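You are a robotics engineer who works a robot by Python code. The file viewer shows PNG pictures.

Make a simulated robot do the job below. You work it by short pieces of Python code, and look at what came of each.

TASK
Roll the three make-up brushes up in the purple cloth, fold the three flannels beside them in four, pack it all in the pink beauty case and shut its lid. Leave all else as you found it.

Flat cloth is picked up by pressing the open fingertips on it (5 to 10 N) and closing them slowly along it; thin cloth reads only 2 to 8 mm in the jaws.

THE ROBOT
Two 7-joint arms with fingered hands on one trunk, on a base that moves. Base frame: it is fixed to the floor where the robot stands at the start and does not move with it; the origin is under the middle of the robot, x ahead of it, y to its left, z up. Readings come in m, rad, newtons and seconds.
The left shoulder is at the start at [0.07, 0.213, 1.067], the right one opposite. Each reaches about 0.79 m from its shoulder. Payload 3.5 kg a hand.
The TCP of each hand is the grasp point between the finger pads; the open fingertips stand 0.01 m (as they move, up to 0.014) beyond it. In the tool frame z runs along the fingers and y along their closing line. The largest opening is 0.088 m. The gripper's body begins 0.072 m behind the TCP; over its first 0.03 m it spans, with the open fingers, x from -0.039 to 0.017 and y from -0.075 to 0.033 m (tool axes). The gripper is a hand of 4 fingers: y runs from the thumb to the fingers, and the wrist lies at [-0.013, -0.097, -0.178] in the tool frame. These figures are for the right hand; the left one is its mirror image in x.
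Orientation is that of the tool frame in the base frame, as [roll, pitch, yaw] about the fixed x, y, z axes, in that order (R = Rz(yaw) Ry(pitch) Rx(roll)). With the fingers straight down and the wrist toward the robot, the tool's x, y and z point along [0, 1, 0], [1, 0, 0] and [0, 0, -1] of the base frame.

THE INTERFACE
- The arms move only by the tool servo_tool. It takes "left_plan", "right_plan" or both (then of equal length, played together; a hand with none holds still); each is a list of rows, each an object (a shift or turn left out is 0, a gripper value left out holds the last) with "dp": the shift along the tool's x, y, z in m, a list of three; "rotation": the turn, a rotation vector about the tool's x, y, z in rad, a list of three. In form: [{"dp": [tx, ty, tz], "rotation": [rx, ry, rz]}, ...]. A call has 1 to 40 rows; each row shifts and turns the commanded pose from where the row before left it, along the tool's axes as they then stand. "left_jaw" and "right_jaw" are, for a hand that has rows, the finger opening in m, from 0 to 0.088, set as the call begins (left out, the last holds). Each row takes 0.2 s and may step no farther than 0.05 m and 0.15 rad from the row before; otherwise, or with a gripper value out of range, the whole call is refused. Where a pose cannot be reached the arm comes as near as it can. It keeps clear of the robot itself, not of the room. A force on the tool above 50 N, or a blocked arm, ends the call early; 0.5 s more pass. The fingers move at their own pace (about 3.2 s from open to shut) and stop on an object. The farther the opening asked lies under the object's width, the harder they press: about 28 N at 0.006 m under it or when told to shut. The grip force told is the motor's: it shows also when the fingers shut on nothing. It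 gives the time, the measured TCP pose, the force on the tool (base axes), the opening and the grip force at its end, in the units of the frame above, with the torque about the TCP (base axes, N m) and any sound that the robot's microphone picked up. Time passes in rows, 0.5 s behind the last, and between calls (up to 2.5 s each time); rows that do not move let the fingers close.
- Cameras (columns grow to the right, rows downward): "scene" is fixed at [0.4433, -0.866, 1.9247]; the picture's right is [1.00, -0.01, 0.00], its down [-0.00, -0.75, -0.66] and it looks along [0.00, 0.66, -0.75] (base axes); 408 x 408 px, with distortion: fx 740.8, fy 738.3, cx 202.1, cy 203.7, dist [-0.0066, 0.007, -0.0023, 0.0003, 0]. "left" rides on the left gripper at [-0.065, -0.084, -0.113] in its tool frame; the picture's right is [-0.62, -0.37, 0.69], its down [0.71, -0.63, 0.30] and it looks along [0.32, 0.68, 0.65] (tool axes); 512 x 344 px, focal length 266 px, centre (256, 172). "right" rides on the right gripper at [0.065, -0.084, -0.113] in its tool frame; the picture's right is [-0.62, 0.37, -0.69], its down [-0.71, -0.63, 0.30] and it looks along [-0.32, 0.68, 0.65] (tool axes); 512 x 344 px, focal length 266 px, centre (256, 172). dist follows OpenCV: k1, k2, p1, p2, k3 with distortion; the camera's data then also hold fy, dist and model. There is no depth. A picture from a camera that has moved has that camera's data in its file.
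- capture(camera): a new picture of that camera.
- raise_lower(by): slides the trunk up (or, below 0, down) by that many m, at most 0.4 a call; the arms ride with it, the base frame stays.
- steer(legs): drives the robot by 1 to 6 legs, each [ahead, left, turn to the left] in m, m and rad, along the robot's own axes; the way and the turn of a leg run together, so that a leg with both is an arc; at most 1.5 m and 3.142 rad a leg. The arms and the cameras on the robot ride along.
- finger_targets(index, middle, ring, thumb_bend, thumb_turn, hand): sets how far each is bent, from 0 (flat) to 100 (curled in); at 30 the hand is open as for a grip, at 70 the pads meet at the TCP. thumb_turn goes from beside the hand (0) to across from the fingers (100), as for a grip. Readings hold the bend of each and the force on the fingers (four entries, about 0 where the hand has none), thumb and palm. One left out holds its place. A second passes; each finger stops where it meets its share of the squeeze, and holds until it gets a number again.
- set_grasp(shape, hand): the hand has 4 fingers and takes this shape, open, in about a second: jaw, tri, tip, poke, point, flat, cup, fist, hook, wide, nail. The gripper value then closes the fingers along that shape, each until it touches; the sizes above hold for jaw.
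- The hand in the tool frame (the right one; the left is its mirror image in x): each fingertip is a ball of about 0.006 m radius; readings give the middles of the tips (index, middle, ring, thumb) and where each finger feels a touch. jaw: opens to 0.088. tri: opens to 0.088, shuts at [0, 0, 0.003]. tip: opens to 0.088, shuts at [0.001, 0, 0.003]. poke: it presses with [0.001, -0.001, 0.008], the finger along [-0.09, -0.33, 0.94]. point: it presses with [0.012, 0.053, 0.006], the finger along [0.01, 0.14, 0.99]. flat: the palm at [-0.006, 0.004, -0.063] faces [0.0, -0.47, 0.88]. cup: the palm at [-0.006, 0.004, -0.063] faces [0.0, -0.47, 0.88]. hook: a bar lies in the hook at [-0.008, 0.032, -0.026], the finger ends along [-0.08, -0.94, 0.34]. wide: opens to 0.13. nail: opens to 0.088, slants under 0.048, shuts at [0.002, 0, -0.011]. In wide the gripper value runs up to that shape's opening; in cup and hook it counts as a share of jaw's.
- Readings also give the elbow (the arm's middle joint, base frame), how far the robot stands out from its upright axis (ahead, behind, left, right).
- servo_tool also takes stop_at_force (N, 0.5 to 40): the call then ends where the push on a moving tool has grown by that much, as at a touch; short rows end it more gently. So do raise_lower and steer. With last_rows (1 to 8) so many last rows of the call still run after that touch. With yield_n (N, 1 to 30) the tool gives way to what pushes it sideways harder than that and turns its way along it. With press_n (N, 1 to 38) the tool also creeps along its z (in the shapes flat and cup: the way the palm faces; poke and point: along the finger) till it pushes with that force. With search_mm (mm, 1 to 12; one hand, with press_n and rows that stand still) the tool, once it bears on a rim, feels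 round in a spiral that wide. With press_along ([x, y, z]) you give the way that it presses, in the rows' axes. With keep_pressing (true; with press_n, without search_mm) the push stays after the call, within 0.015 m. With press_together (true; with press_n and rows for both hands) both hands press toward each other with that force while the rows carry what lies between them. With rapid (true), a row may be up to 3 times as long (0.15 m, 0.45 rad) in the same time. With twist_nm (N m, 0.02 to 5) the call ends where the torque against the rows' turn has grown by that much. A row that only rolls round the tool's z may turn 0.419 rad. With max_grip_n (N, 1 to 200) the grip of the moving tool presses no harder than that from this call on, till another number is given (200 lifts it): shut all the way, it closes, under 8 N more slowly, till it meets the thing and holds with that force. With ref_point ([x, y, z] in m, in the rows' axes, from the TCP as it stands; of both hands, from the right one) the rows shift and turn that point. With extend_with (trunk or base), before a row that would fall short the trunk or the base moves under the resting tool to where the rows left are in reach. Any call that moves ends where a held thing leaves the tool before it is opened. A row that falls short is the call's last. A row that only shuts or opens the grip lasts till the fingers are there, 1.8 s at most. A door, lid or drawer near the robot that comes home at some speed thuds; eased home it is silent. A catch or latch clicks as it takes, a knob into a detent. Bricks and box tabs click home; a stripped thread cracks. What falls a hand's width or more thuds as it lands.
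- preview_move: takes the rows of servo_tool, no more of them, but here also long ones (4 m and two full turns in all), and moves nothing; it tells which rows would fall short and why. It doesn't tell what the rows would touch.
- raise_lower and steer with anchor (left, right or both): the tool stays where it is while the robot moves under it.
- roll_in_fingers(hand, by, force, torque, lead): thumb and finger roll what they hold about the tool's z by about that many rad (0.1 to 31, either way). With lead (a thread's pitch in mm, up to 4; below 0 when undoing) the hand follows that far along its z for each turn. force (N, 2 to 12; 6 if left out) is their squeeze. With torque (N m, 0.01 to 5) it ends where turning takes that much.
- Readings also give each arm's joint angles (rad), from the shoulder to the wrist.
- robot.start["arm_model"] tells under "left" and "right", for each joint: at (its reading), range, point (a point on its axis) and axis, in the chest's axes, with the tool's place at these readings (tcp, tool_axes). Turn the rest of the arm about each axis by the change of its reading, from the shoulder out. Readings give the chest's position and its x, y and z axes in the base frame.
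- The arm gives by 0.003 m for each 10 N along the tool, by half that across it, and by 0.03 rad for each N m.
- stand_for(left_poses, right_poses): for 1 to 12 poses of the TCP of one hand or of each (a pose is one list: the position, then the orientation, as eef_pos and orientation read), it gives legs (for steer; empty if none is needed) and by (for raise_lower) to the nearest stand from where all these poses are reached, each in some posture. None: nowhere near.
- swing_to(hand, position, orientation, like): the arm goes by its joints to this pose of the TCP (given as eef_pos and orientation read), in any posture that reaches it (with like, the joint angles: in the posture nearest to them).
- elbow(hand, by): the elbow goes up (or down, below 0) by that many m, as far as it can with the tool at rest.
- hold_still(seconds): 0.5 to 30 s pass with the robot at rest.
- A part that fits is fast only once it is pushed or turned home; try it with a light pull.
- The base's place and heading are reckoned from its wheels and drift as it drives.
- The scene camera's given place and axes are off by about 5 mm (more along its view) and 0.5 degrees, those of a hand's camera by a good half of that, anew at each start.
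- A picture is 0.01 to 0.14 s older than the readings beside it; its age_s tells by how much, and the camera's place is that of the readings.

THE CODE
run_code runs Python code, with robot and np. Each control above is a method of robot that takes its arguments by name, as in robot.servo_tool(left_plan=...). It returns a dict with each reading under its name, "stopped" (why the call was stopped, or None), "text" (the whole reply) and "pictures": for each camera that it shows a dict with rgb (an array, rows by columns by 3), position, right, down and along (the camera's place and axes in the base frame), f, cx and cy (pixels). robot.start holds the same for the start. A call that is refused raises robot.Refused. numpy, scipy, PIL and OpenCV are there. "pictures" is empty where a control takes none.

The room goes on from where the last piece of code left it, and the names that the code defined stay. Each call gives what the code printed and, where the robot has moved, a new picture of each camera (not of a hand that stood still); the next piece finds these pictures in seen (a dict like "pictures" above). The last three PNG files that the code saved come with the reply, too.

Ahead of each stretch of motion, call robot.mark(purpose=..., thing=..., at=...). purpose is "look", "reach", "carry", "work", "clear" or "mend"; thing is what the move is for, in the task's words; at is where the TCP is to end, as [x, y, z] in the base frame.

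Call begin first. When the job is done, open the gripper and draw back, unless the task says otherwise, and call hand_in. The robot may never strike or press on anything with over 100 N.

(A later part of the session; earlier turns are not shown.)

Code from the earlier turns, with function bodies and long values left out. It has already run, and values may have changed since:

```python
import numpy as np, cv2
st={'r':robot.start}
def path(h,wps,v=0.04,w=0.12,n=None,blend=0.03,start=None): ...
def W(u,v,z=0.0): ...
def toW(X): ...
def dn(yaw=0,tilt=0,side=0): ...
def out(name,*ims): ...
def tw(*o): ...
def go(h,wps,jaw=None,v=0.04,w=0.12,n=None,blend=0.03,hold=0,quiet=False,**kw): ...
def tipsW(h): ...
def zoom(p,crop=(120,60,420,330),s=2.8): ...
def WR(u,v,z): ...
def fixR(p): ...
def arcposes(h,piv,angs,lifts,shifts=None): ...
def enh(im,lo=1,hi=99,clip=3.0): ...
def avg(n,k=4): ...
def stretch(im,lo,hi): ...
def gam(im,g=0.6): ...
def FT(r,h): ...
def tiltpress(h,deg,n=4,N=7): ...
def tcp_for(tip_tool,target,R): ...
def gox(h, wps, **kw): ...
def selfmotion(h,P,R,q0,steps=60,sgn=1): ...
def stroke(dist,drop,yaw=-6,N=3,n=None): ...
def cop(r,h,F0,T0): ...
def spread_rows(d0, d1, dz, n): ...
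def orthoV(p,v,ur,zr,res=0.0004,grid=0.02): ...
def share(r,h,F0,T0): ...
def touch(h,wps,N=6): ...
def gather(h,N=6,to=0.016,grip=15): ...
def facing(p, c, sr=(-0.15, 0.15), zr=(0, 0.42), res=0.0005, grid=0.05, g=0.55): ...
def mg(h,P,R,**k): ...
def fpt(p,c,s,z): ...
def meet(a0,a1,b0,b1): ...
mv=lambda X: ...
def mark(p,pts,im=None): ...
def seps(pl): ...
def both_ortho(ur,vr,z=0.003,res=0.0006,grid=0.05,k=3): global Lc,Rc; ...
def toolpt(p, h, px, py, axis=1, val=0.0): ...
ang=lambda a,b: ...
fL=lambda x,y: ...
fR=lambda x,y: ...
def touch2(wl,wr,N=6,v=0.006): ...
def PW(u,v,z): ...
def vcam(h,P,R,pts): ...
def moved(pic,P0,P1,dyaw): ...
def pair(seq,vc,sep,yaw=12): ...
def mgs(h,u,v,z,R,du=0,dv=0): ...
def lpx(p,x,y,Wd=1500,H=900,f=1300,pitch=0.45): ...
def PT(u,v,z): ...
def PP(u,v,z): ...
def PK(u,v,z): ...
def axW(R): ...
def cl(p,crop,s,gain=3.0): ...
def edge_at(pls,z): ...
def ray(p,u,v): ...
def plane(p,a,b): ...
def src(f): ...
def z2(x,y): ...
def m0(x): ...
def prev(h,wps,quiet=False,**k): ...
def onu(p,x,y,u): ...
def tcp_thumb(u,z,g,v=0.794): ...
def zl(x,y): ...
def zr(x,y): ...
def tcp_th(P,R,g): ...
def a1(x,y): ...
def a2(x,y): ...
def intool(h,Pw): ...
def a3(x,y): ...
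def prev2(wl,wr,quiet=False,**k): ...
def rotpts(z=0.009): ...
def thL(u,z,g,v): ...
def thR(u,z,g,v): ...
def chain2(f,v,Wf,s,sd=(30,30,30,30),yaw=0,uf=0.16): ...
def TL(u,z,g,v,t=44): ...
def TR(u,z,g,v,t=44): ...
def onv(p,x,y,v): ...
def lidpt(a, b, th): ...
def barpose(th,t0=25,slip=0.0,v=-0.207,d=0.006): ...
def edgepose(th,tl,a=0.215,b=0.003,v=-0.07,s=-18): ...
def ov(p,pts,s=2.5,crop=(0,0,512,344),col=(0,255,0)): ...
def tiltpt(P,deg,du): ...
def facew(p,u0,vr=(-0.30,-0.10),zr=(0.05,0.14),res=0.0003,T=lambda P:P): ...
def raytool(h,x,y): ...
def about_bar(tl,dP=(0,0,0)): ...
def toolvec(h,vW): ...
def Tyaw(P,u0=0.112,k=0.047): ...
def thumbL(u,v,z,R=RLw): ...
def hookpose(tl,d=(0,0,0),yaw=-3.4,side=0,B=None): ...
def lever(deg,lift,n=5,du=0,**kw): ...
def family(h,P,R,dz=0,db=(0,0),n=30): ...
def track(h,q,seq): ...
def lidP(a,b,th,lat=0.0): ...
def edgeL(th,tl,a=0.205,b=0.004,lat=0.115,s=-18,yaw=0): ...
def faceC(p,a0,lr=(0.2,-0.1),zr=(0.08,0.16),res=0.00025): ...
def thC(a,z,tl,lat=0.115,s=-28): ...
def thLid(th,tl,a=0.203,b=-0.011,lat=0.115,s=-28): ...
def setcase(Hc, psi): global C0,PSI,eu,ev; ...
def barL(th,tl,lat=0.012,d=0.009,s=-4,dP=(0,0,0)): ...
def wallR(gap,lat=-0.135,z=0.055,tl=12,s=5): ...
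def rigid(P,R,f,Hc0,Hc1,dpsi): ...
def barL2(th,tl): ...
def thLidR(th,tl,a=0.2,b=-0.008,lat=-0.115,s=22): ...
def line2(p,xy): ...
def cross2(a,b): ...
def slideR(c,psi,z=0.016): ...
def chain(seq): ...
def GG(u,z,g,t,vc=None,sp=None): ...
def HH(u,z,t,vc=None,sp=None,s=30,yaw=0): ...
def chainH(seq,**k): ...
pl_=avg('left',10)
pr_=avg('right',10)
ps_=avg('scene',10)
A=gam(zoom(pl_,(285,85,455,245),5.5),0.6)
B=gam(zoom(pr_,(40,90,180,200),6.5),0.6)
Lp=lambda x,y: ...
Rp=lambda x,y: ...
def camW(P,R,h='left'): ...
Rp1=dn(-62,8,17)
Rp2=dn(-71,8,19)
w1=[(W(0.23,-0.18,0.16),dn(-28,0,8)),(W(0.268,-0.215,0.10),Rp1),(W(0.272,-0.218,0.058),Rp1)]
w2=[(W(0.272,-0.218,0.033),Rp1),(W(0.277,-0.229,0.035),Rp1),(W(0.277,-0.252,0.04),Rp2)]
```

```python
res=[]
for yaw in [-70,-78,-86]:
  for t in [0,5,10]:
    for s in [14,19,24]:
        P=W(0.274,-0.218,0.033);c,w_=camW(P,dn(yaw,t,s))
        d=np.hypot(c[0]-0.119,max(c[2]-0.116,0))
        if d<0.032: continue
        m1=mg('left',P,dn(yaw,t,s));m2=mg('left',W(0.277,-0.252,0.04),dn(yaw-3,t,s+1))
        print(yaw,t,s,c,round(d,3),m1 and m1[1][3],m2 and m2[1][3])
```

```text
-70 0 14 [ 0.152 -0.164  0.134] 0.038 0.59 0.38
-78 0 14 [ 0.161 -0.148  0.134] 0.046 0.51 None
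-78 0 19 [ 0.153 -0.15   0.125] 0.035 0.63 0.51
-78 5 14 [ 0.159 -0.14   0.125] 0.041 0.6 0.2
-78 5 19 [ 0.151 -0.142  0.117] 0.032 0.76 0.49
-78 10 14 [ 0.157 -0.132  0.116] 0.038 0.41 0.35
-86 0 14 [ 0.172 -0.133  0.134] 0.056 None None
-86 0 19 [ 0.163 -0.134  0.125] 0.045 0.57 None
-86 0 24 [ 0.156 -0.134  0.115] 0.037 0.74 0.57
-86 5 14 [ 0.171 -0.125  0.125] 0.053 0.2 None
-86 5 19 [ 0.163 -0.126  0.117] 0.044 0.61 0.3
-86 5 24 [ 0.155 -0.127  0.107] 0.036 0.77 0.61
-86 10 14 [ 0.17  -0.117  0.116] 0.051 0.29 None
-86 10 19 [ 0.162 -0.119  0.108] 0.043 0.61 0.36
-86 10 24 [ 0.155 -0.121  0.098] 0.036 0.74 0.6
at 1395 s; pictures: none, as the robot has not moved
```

```python
Rp1=dn(-80,5,21);Rp2=dn(-85,5,24)
w1=[(W(0.235,-0.18,0.165),dn(-35,0,9)),(W(0.272,-0.213,0.115),dn(-74,4,19)),(W(0.276,-0.218,0.085),Rp1),(W(0.276,-0.218,0.06),Rp1)]
w2=[(W(0.276,-0.218,0.032),Rp1),(W(0.278,-0.229,0.034),Rp1),(W(0.277,-0.253,0.04),Rp2)]
t=prev('left',w1+w2,v=0.03,quiet=True);print(t)
if 'every row' in t:
    robot.mark(purpose='mend',thing='teal flannel',at=list(w2[0][0]))
    r=go('left',w1,jaw=0.04,v=0.03,w=0.11,blend=0.015)
    print(tipsW('left').round(4))
    pl_=avg('left',3);pr_=avg('right',3);ps_=avg('scene',4)
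    out('a.png',gam(zoom(pl_,(100,30,512,344),2.4),0.6),gam(zoom(pr_,(0,40,210,230),4.2),0.6))
    out('b.png',gam(zoom(ps_,(190,260,360,408),5.4),0.6))
```

```text
every row is in reach
t 1399.1 stopped: None
  left [ 0.2757 -0.2183  0.0593] F [-0.9  0.4 -1.9] gap 0.0386 grip 0.1 ff [0.0, 0.0, 0.1, 0.0, 0.0, 0.0] q [ 1.62  0.06  0.88  0.86  0.16 -0.37 -1.77]
[[ 0.2769 -0.2448  0.0563]
 [ 0.2895 -0.2432  0.0624]
 [ 0.3016 -0.2401  0.0688]
 [ 0.2716 -0.1917  0.0544]]
at 1399 s; pictures: scene, left, a.png, b.png
```

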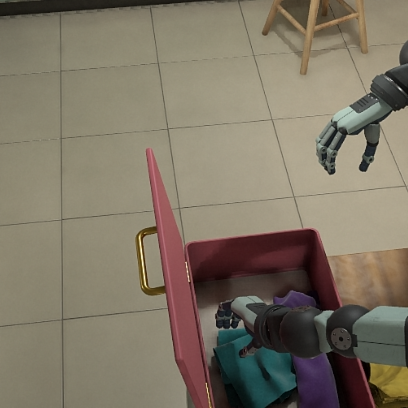

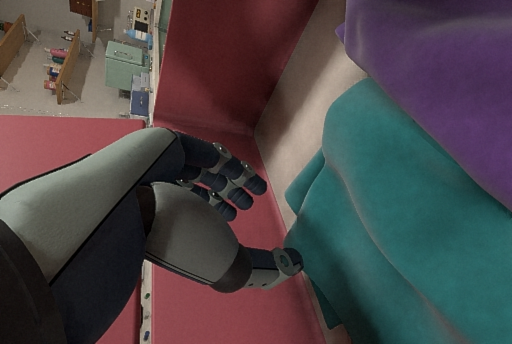

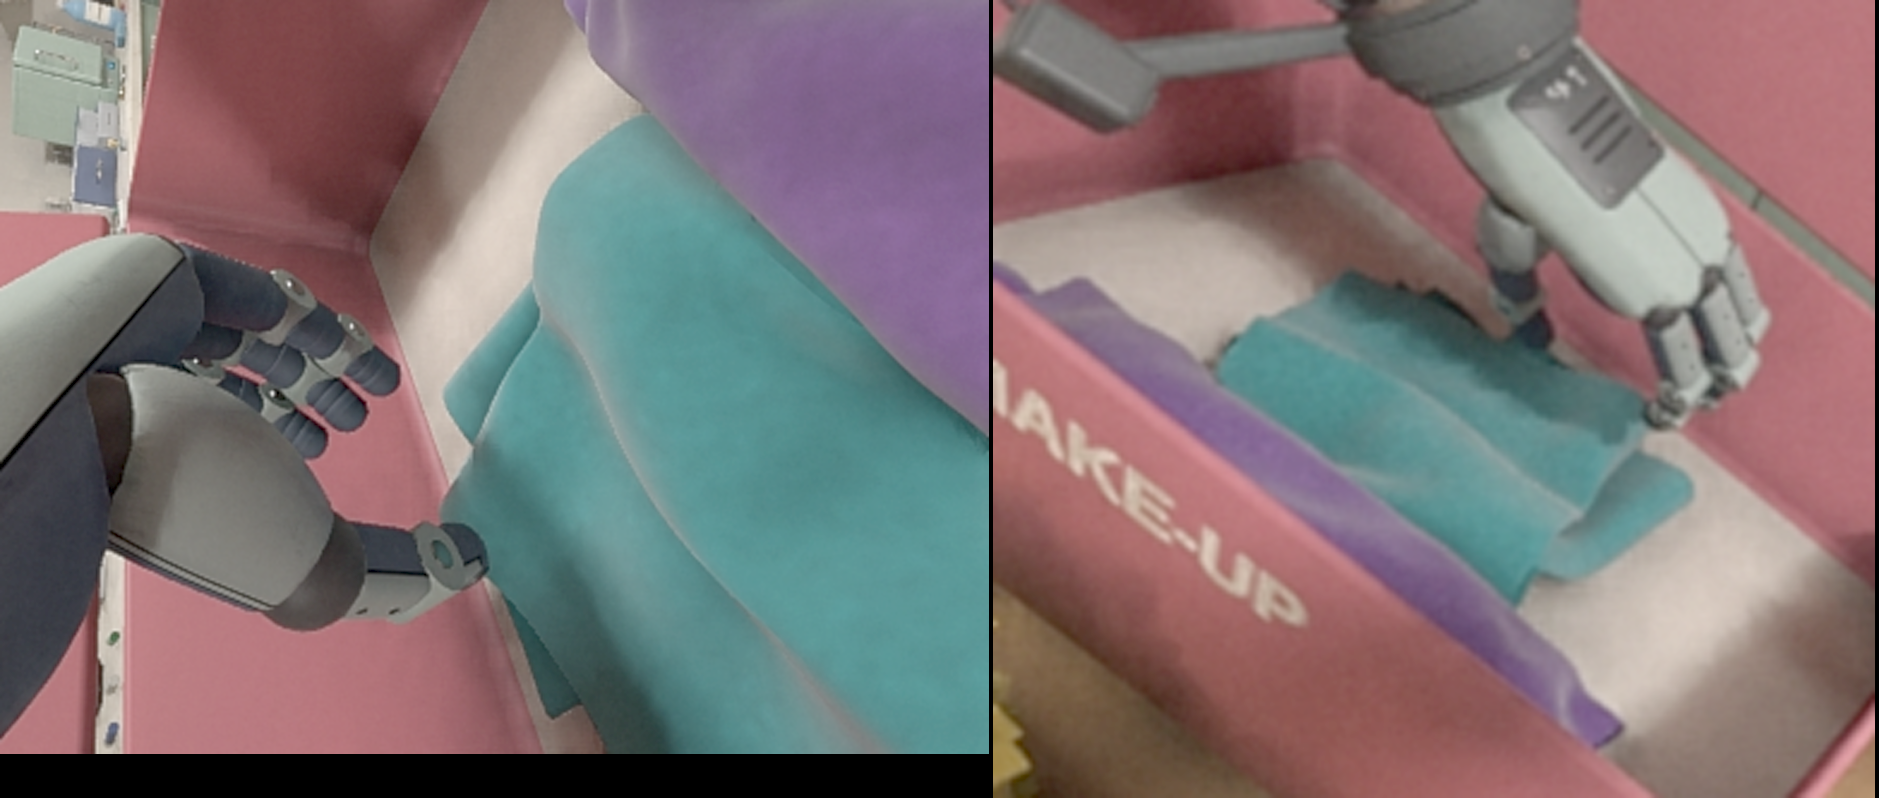

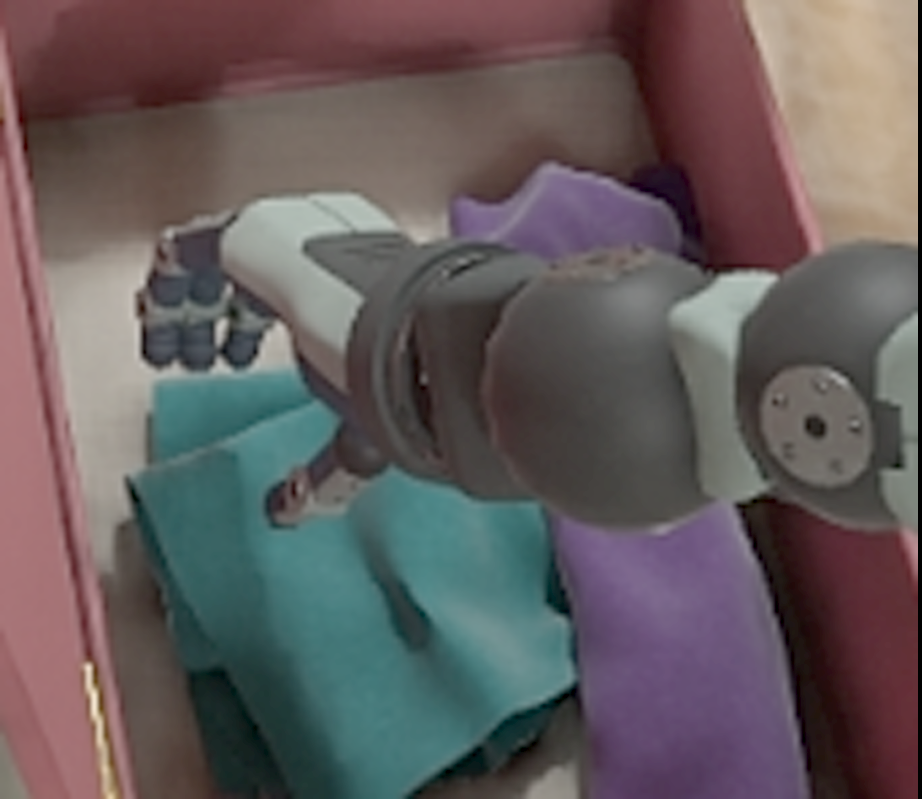

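```python
r=go('left',[(W(0.279,-0.217,0.032),Rp1)],v=0.005,stop_at_force=2)
print(tipsW('left').round(4))
pl_=avg('left',3);pr_=avg('right',3)
out('a.png',gam(zoom(pl_,(100,30,512,344),2.4),0.6),gam(zoom(pr_,(0,40,210,230),4.2),0.6))
```

```text
t 1401.1 stopped: None
  left [ 0.2797 -0.2172  0.0331] F [-0.6  0.5 -1.8] gap 0.0386 grip 0.0 ff [0.0, 0.0, 0.0, 0.0, 0.0, 0.0] q [ 1.55  0.02  0.86  0.77  0.12 -0.38 -1.79]
[[ 0.281  -0.2437  0.0301]
 [ 0.2935 -0.2421  0.0364]
 [ 0.3055 -0.239   0.0428]
 [ 0.2756 -0.1906  0.0282]]
at 1401 s; pictures: scene, left, a.png
```

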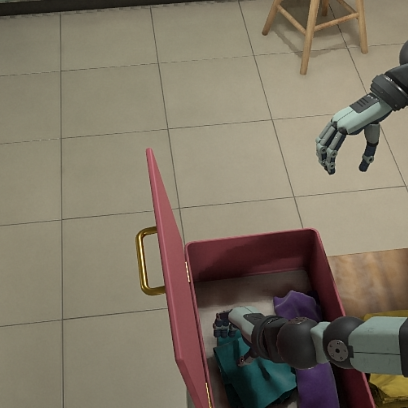

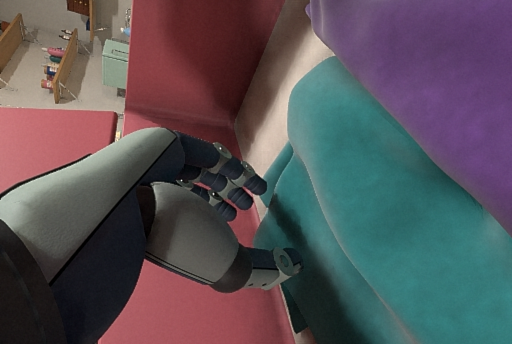

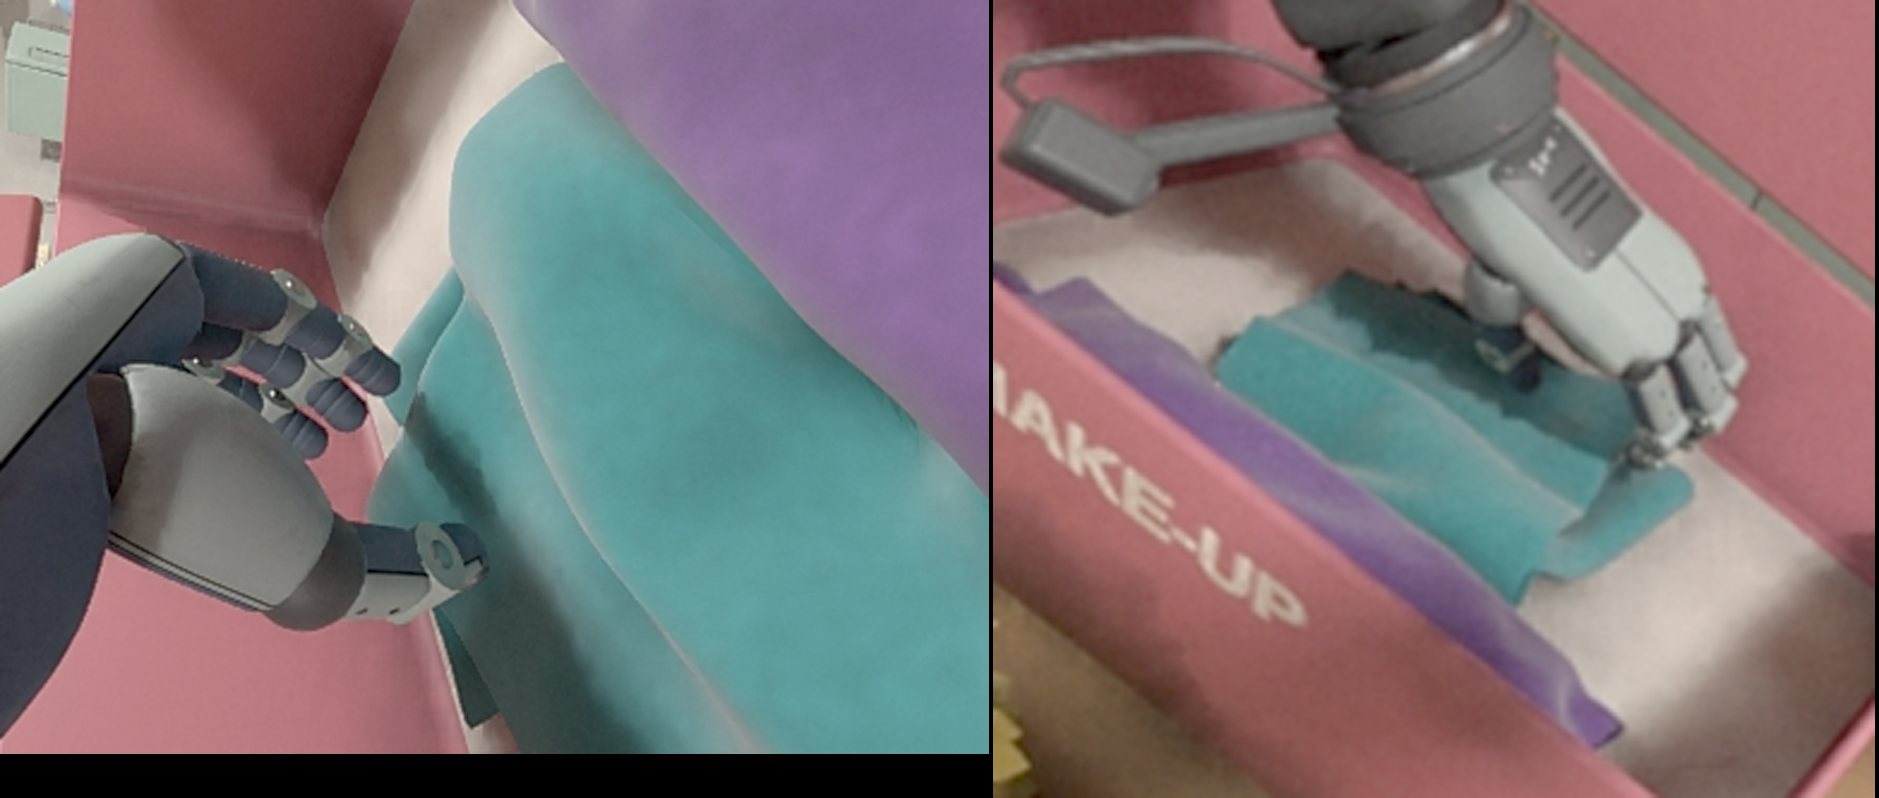

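```python
r=go('left',[(W(0.280,-0.216,0.0255),Rp1)],v=0.004,quiet=True)
pl_=avg('left',2);pr_=avg('right',2)
out('b.png',gam(zoom(pl_,(100,30,512,344),2.4),0.6),gam(zoom(pr_,(0,40,210,230),4.2),0.6))
r=go('left',[(W(0.281,-0.225,0.026),Rp1)],n=9,hold=3,jaw=0.0,max_grip_n=8)
print(tipsW('left').round(4))
pl_=avg('left',3);pr_=avg('right',3)
out('a.png',gam(zoom(pl_,(100,30,512,344),2.4),0.6),gam(zoom(pr_,(0,40,210,230),4.2),0.6))
```

```text
t 1406.7 stopped: None
  left [ 0.2806 -0.2249  0.0255] F [-1.   0.6 -1.8] gap 0.0 grip 8.3 ff [0.1, 0.1, 0.1, 0.0, 0.0, 0.0] q [ 1.52 -0.02  0.85  0.7   0.12 -0.4  -1.78]
[[ 0.2772 -0.2284  0.0196]
 [ 0.2907 -0.226   0.0249]
 [ 0.3019 -0.2194  0.0335]
 [ 0.2808 -0.2183  0.0216]]
at 1407 s; pictures: scene, left, b.png, a.png
```

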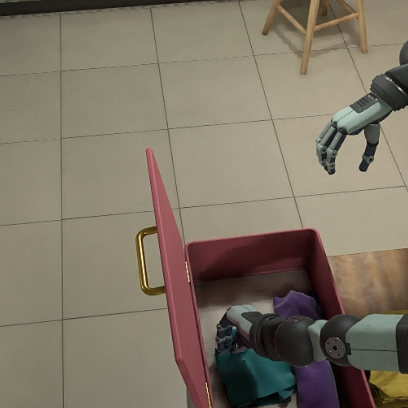

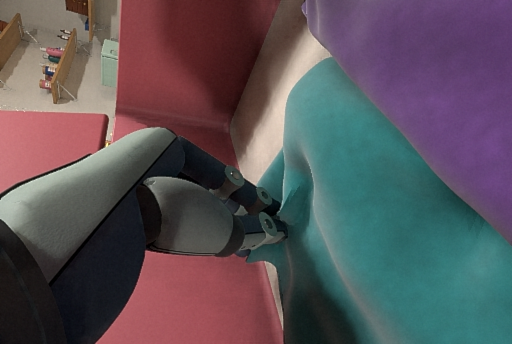

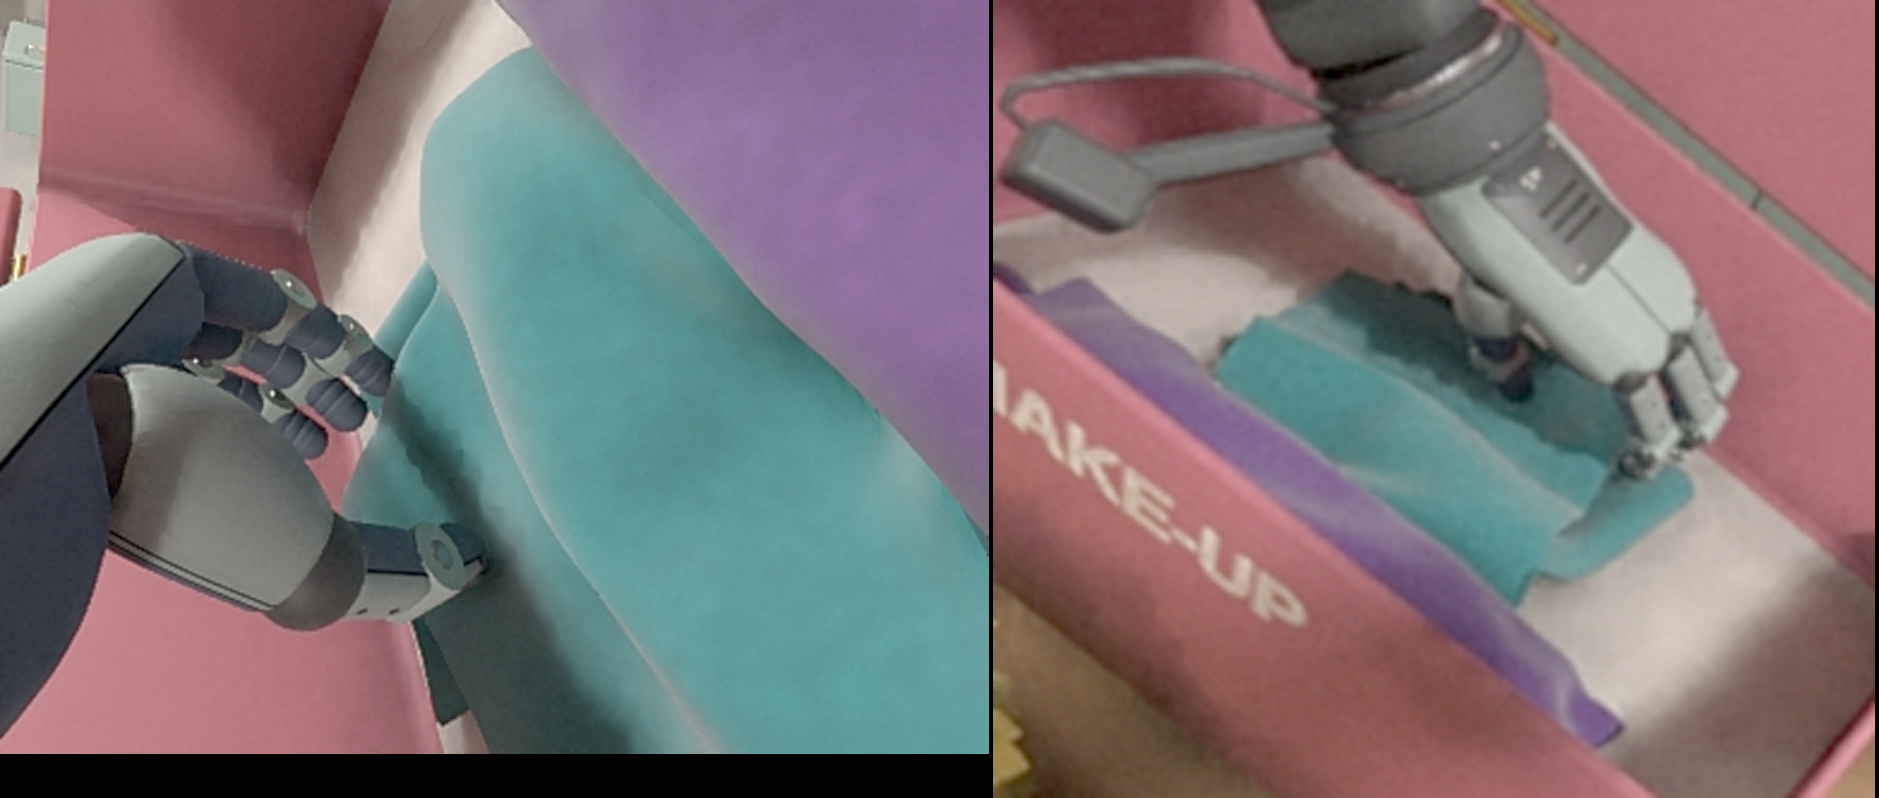

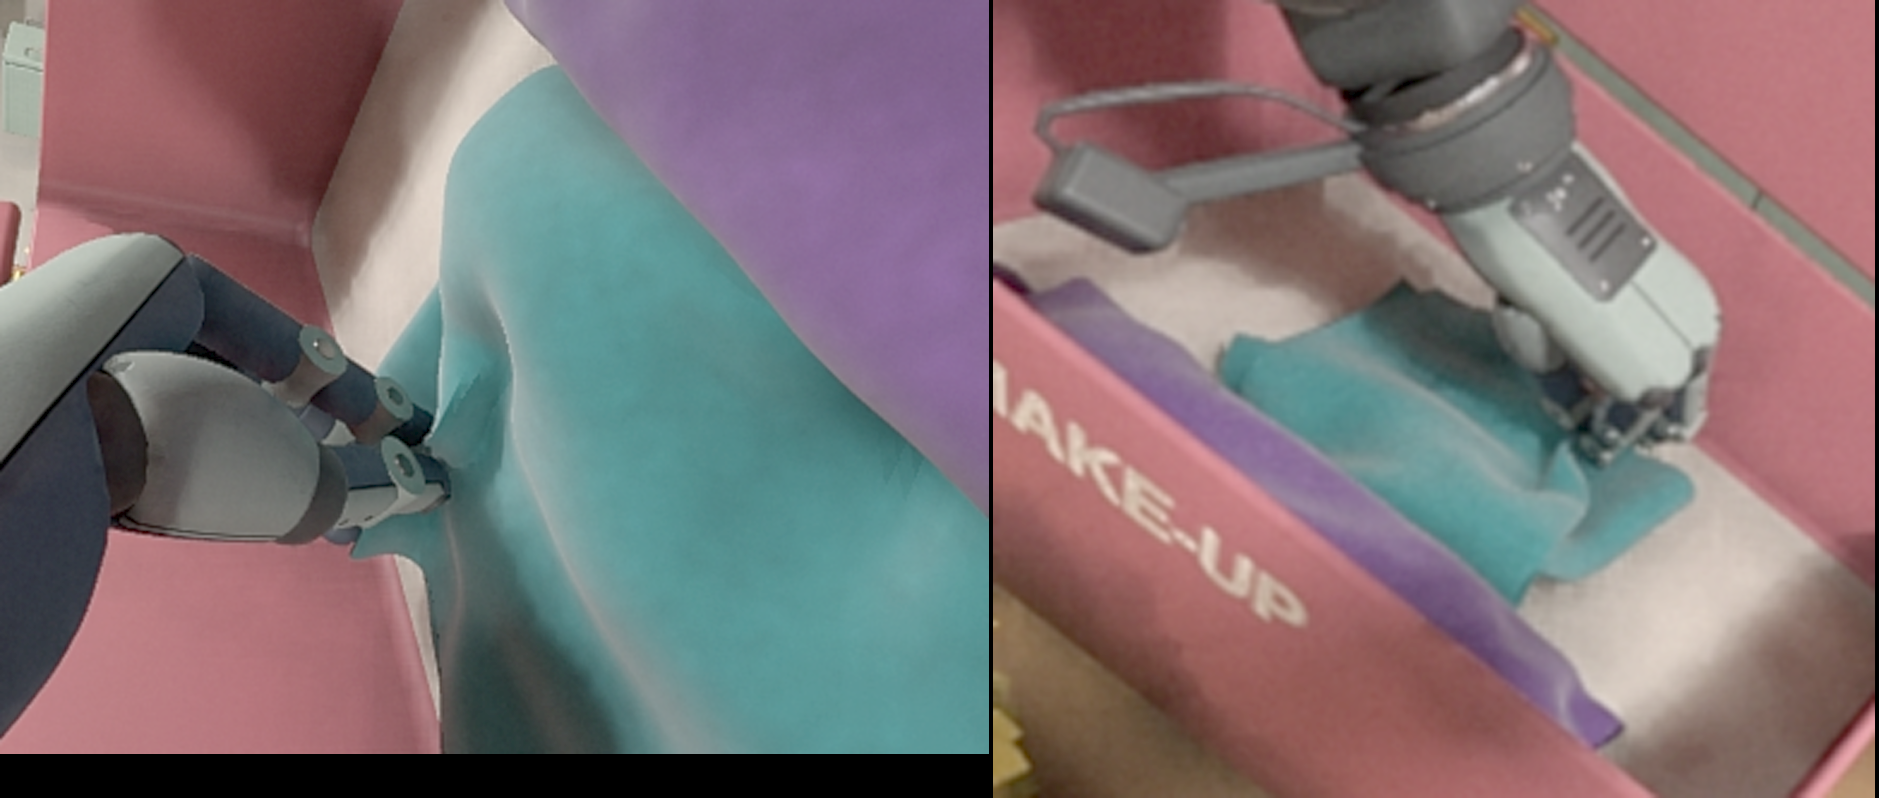

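```python
wp=[(W(0.281,-0.229,0.043),Rp1),(W(0.280,-0.25,0.045),dn(-84,5,23)),(W(0.280,-0.252,0.034),Rp2)]
print(prev('left',wp,quiet=True,v=0.01))
r=go('left',wp,v=0.007,blend=0.006)
print(tipsW('left').round(4))
pl_=avg('left',3);pr_=avg('right',3);ps_=avg('scene',4)
out('a.png',gam(zoom(pl_,(100,30,512,344),2.4),0.6),gam(zoom(pr_,(0,40,210,230),4.2),0.6))
out('b.png',gam(zoom(ps_,(190,260,360,408),5.4),0.6))
```

```text
every row is in reach
t 1409.5 stopped: None
  left [ 0.2793 -0.2514  0.034 ] F [-0.8  0.5 -1.9] gap 0.0 grip 7.5 ff [0.0, 0.1, 0.0, 0.1, 0.1, 0.0] q [ 1.52 -0.07  0.82  0.66  0.08 -0.42 -1.81]
[[ 0.2759 -0.2546  0.0279]
 [ 0.2893 -0.2532  0.0339]
 [ 0.3005 -0.2475  0.0431]
 [ 0.2802 -0.2448  0.0301]]
at 1410 s; pictures: scene, left, a.png, b.png
```

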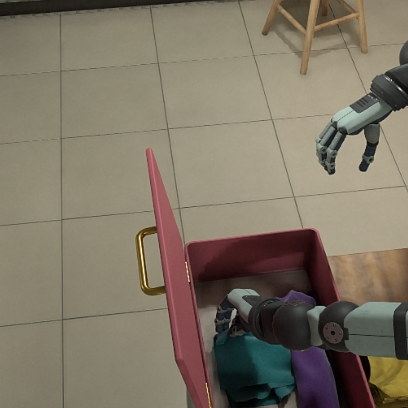

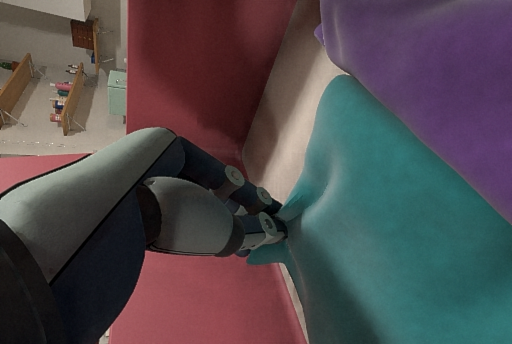

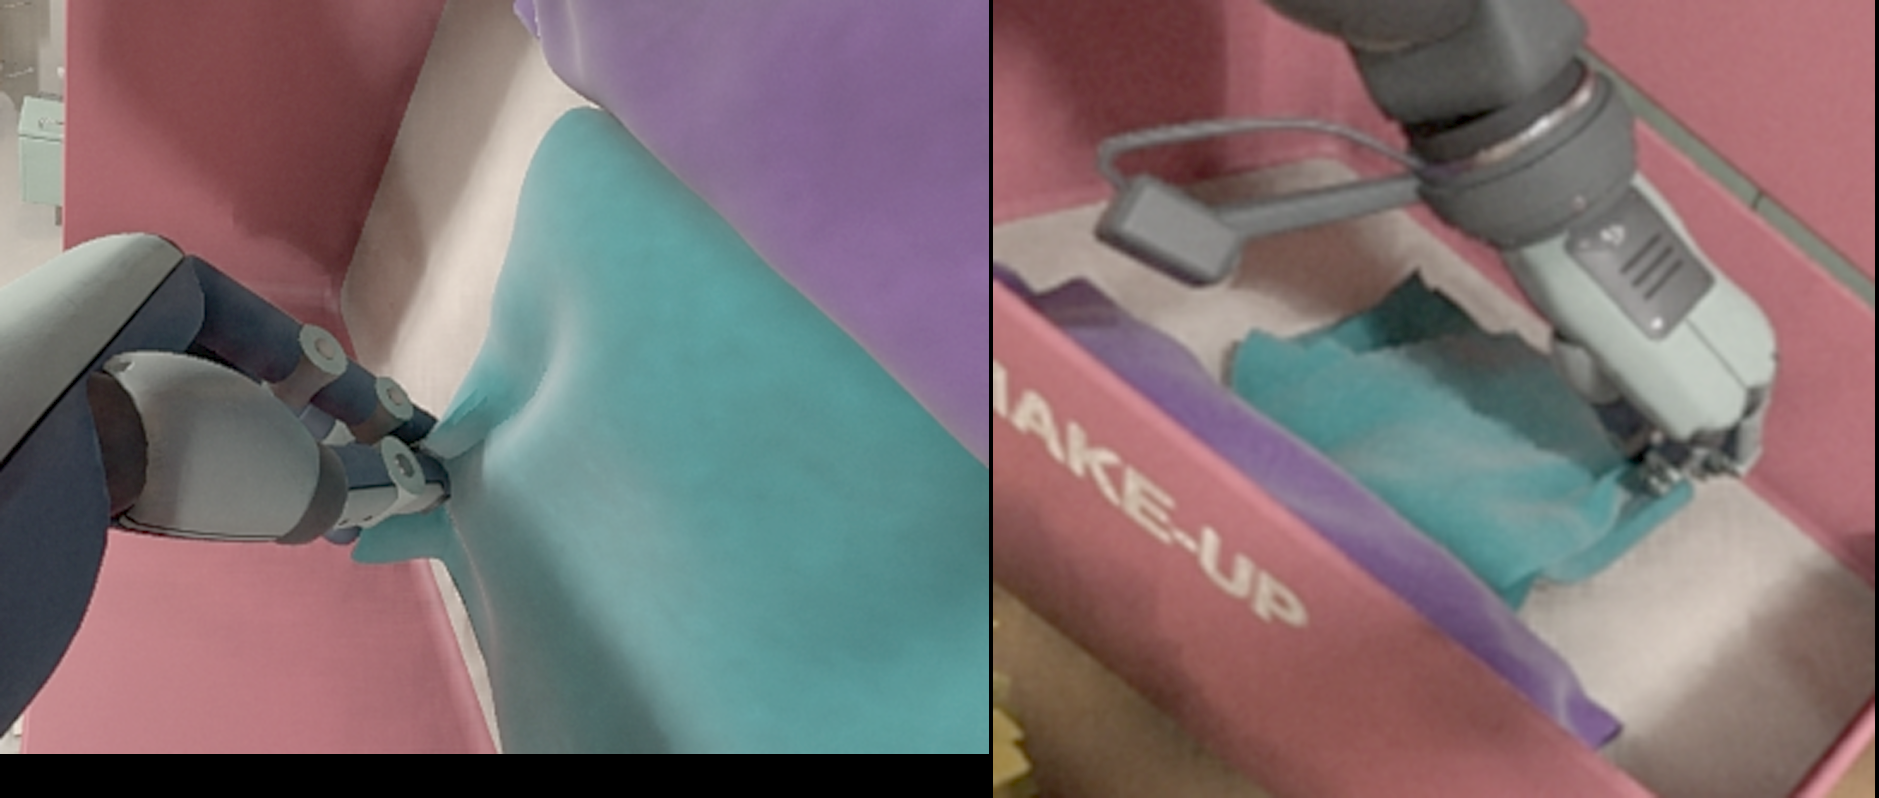

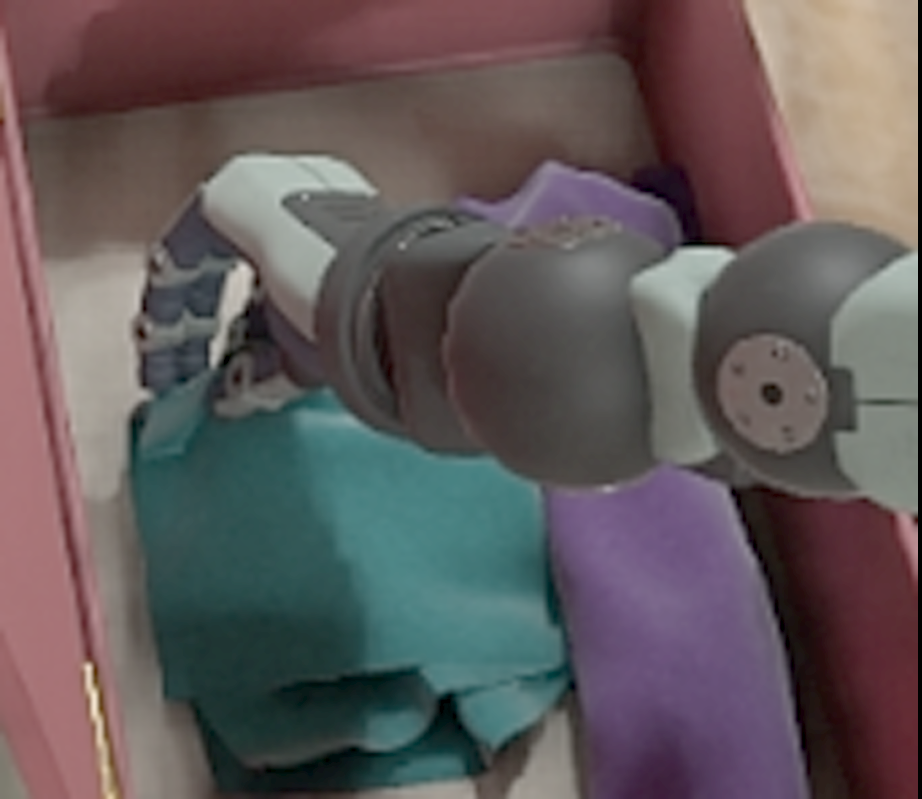

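```python
r=gox('left',[(W(0.279,-0.249,0.029),Rp2),(W(0.278,-0.241,0.027),dn(-83,5,23))],n=9,hold=1,jaw=0.04,blend=0.002)
print(tipsW('left').round(4))
pl_=avg('left',3);pr_=avg('right',3);ps_=avg('scene',4)
out('a.png',gam(zoom(pl_,(100,30,512,344),2.4),0.6),gam(zoom(pr_,(0,40,210,230),4.2),0.6))
out('b.png',gam(zoom(ps_,(190,260,360,408),5.4),0.6))
```

```text
t 1411.8 stopped: None
  left [ 0.2787 -0.2413  0.0279] F [-0.7  0.5 -2. ] gap 0.0394 grip 0.1 ff [0.0, 0.0, 0.0, 0.1, 0.0, 0.0] q [ 1.52 -0.05  0.82  0.7   0.08 -0.39 -1.8 ]
[[ 0.2783 -0.2679  0.0239]
 [ 0.2921 -0.2657  0.0315]
 [ 0.3021 -0.2643  0.0393]
 [ 0.2765 -0.2156  0.0237]]
at 1412 s; pictures: scene, left, a.png, b.png
```

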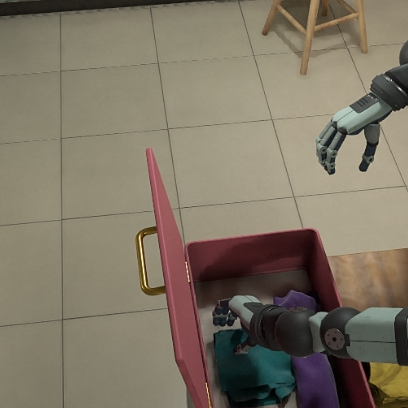

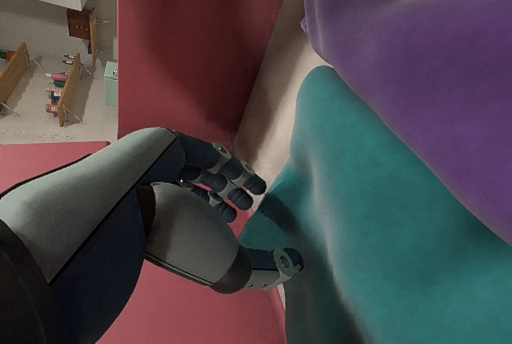

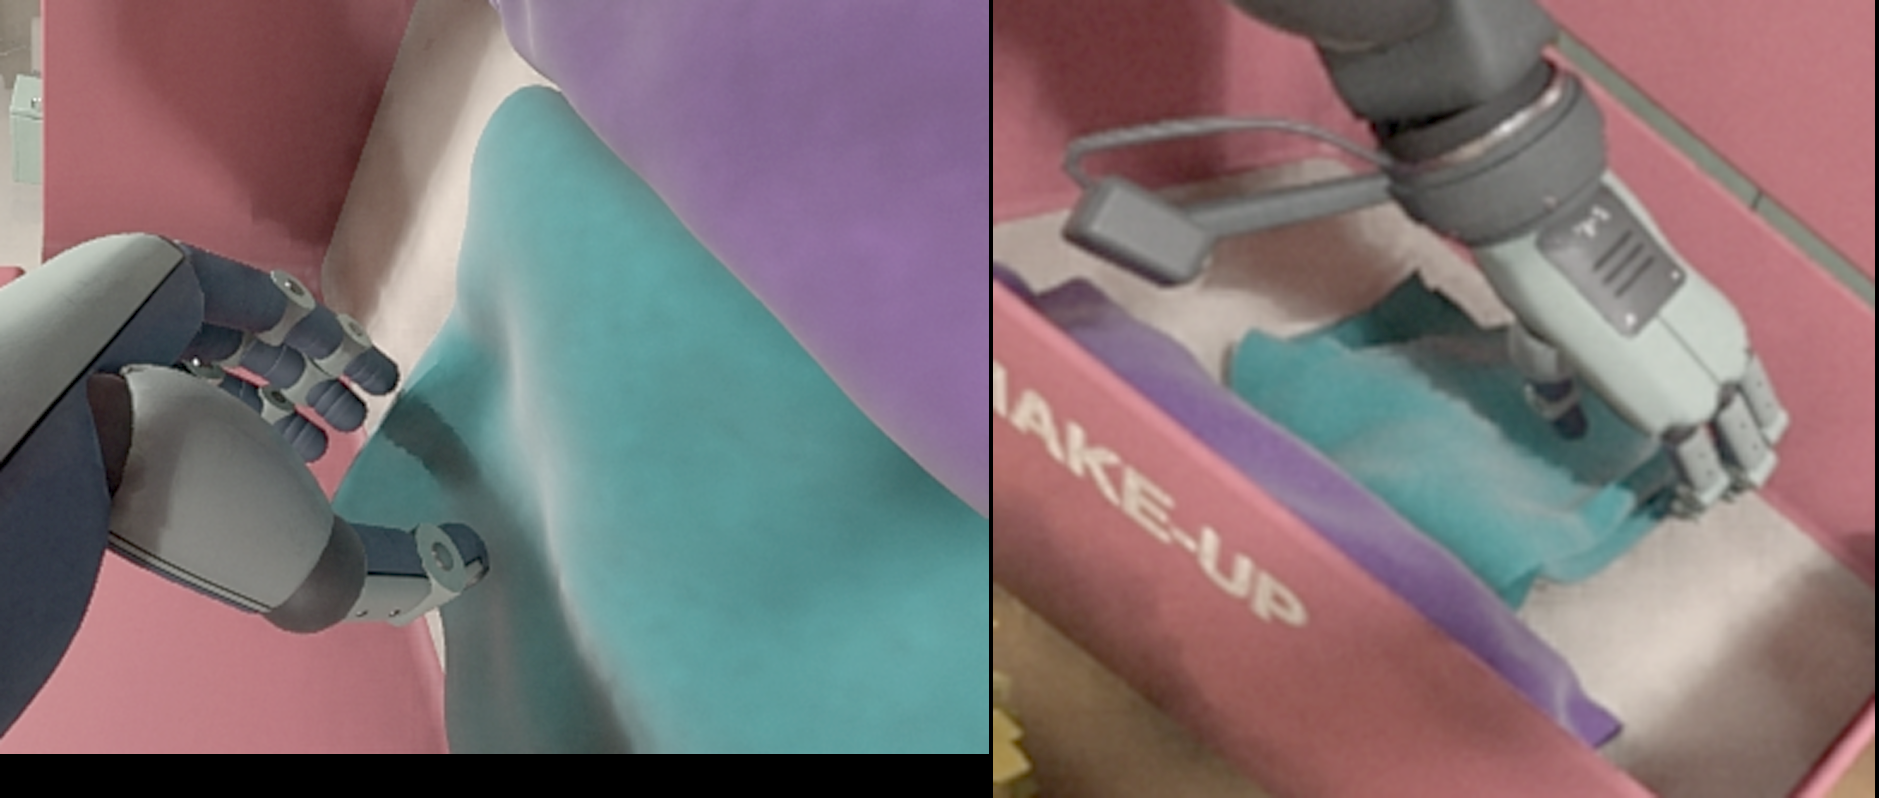

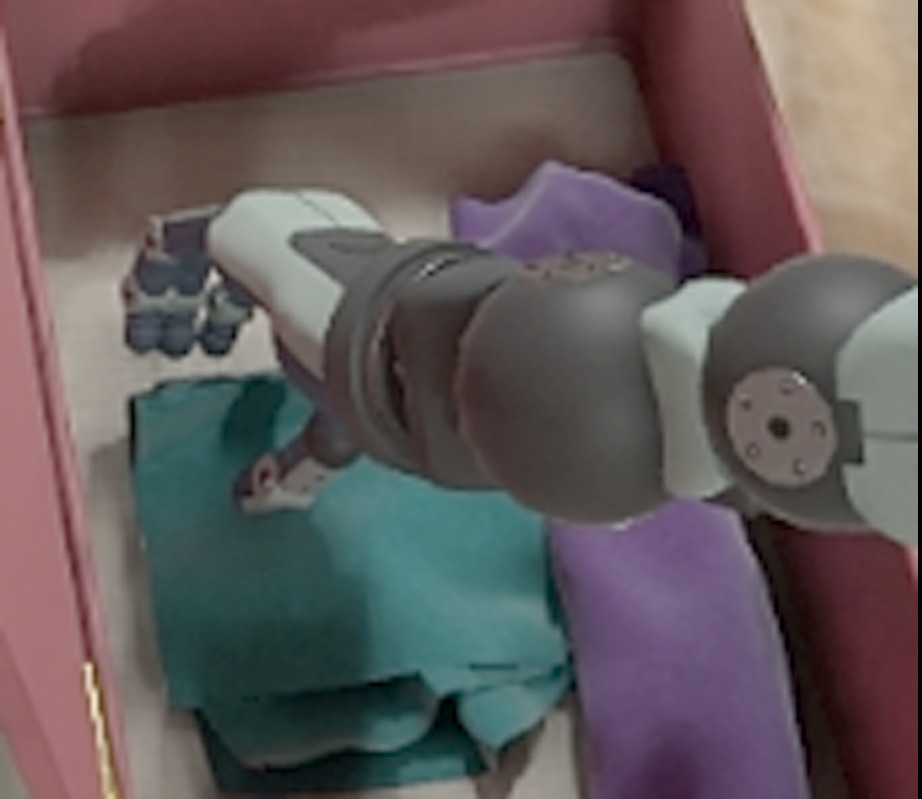

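```python
Rs=dn(-82,9,22)
def th_pose(u,v,z,R): 
    return (W(u,v,z)-R.apply(np.array(st['r']['left_fingertips'][3])),R)
wp=[th_pose(0.279,-0.207,0.027,Rs),th_pose(0.281,-0.197,0.021,Rs),th_pose(0.280,-0.192,0.0185,Rs),th_pose(0.277,-0.177,0.0185,Rs)]
print(prev('left',wp,quiet=True,v=0.01), camW(*wp[-1]))
r=go('left',wp,v=0.004,blend=0.003)
print(tipsW('left').round(4))
pl_=avg('left',3);pr_=avg('right',3);ps_=avg('scene',4)
out('a.png',gam(zoom(pl_,(100,30,512,344),2.4),0.6),gam(zoom(pr_,(0,40,210,230),4.2),0.6))
out('b.png',gam(zoom(ps_,(190,260,360,408),5.4),0.6))
```

```text
every row is in reach (array([ 0.157, -0.114,  0.096]), array([ 0.209, -0.089,  0.177]))
t 1414.7 stopped: None
  left [ 0.2798 -0.2021  0.0237] F [-0.7  0.3 -1.8] gap 0.0394 grip 0.1 ff [0.0, 0.0, 0.0, 0.0, 0.0, 0.0] q [ 1.5   0.11  0.94  0.79  0.08 -0.39 -1.9 ]
[[ 0.2801 -0.2288  0.0217]
 [ 0.2941 -0.2257  0.0288]
 [ 0.3041 -0.2235  0.0362]
 [ 0.2767 -0.1768  0.0176]]
at 1415 s; pictures: scene, left, a.png, b.png
```

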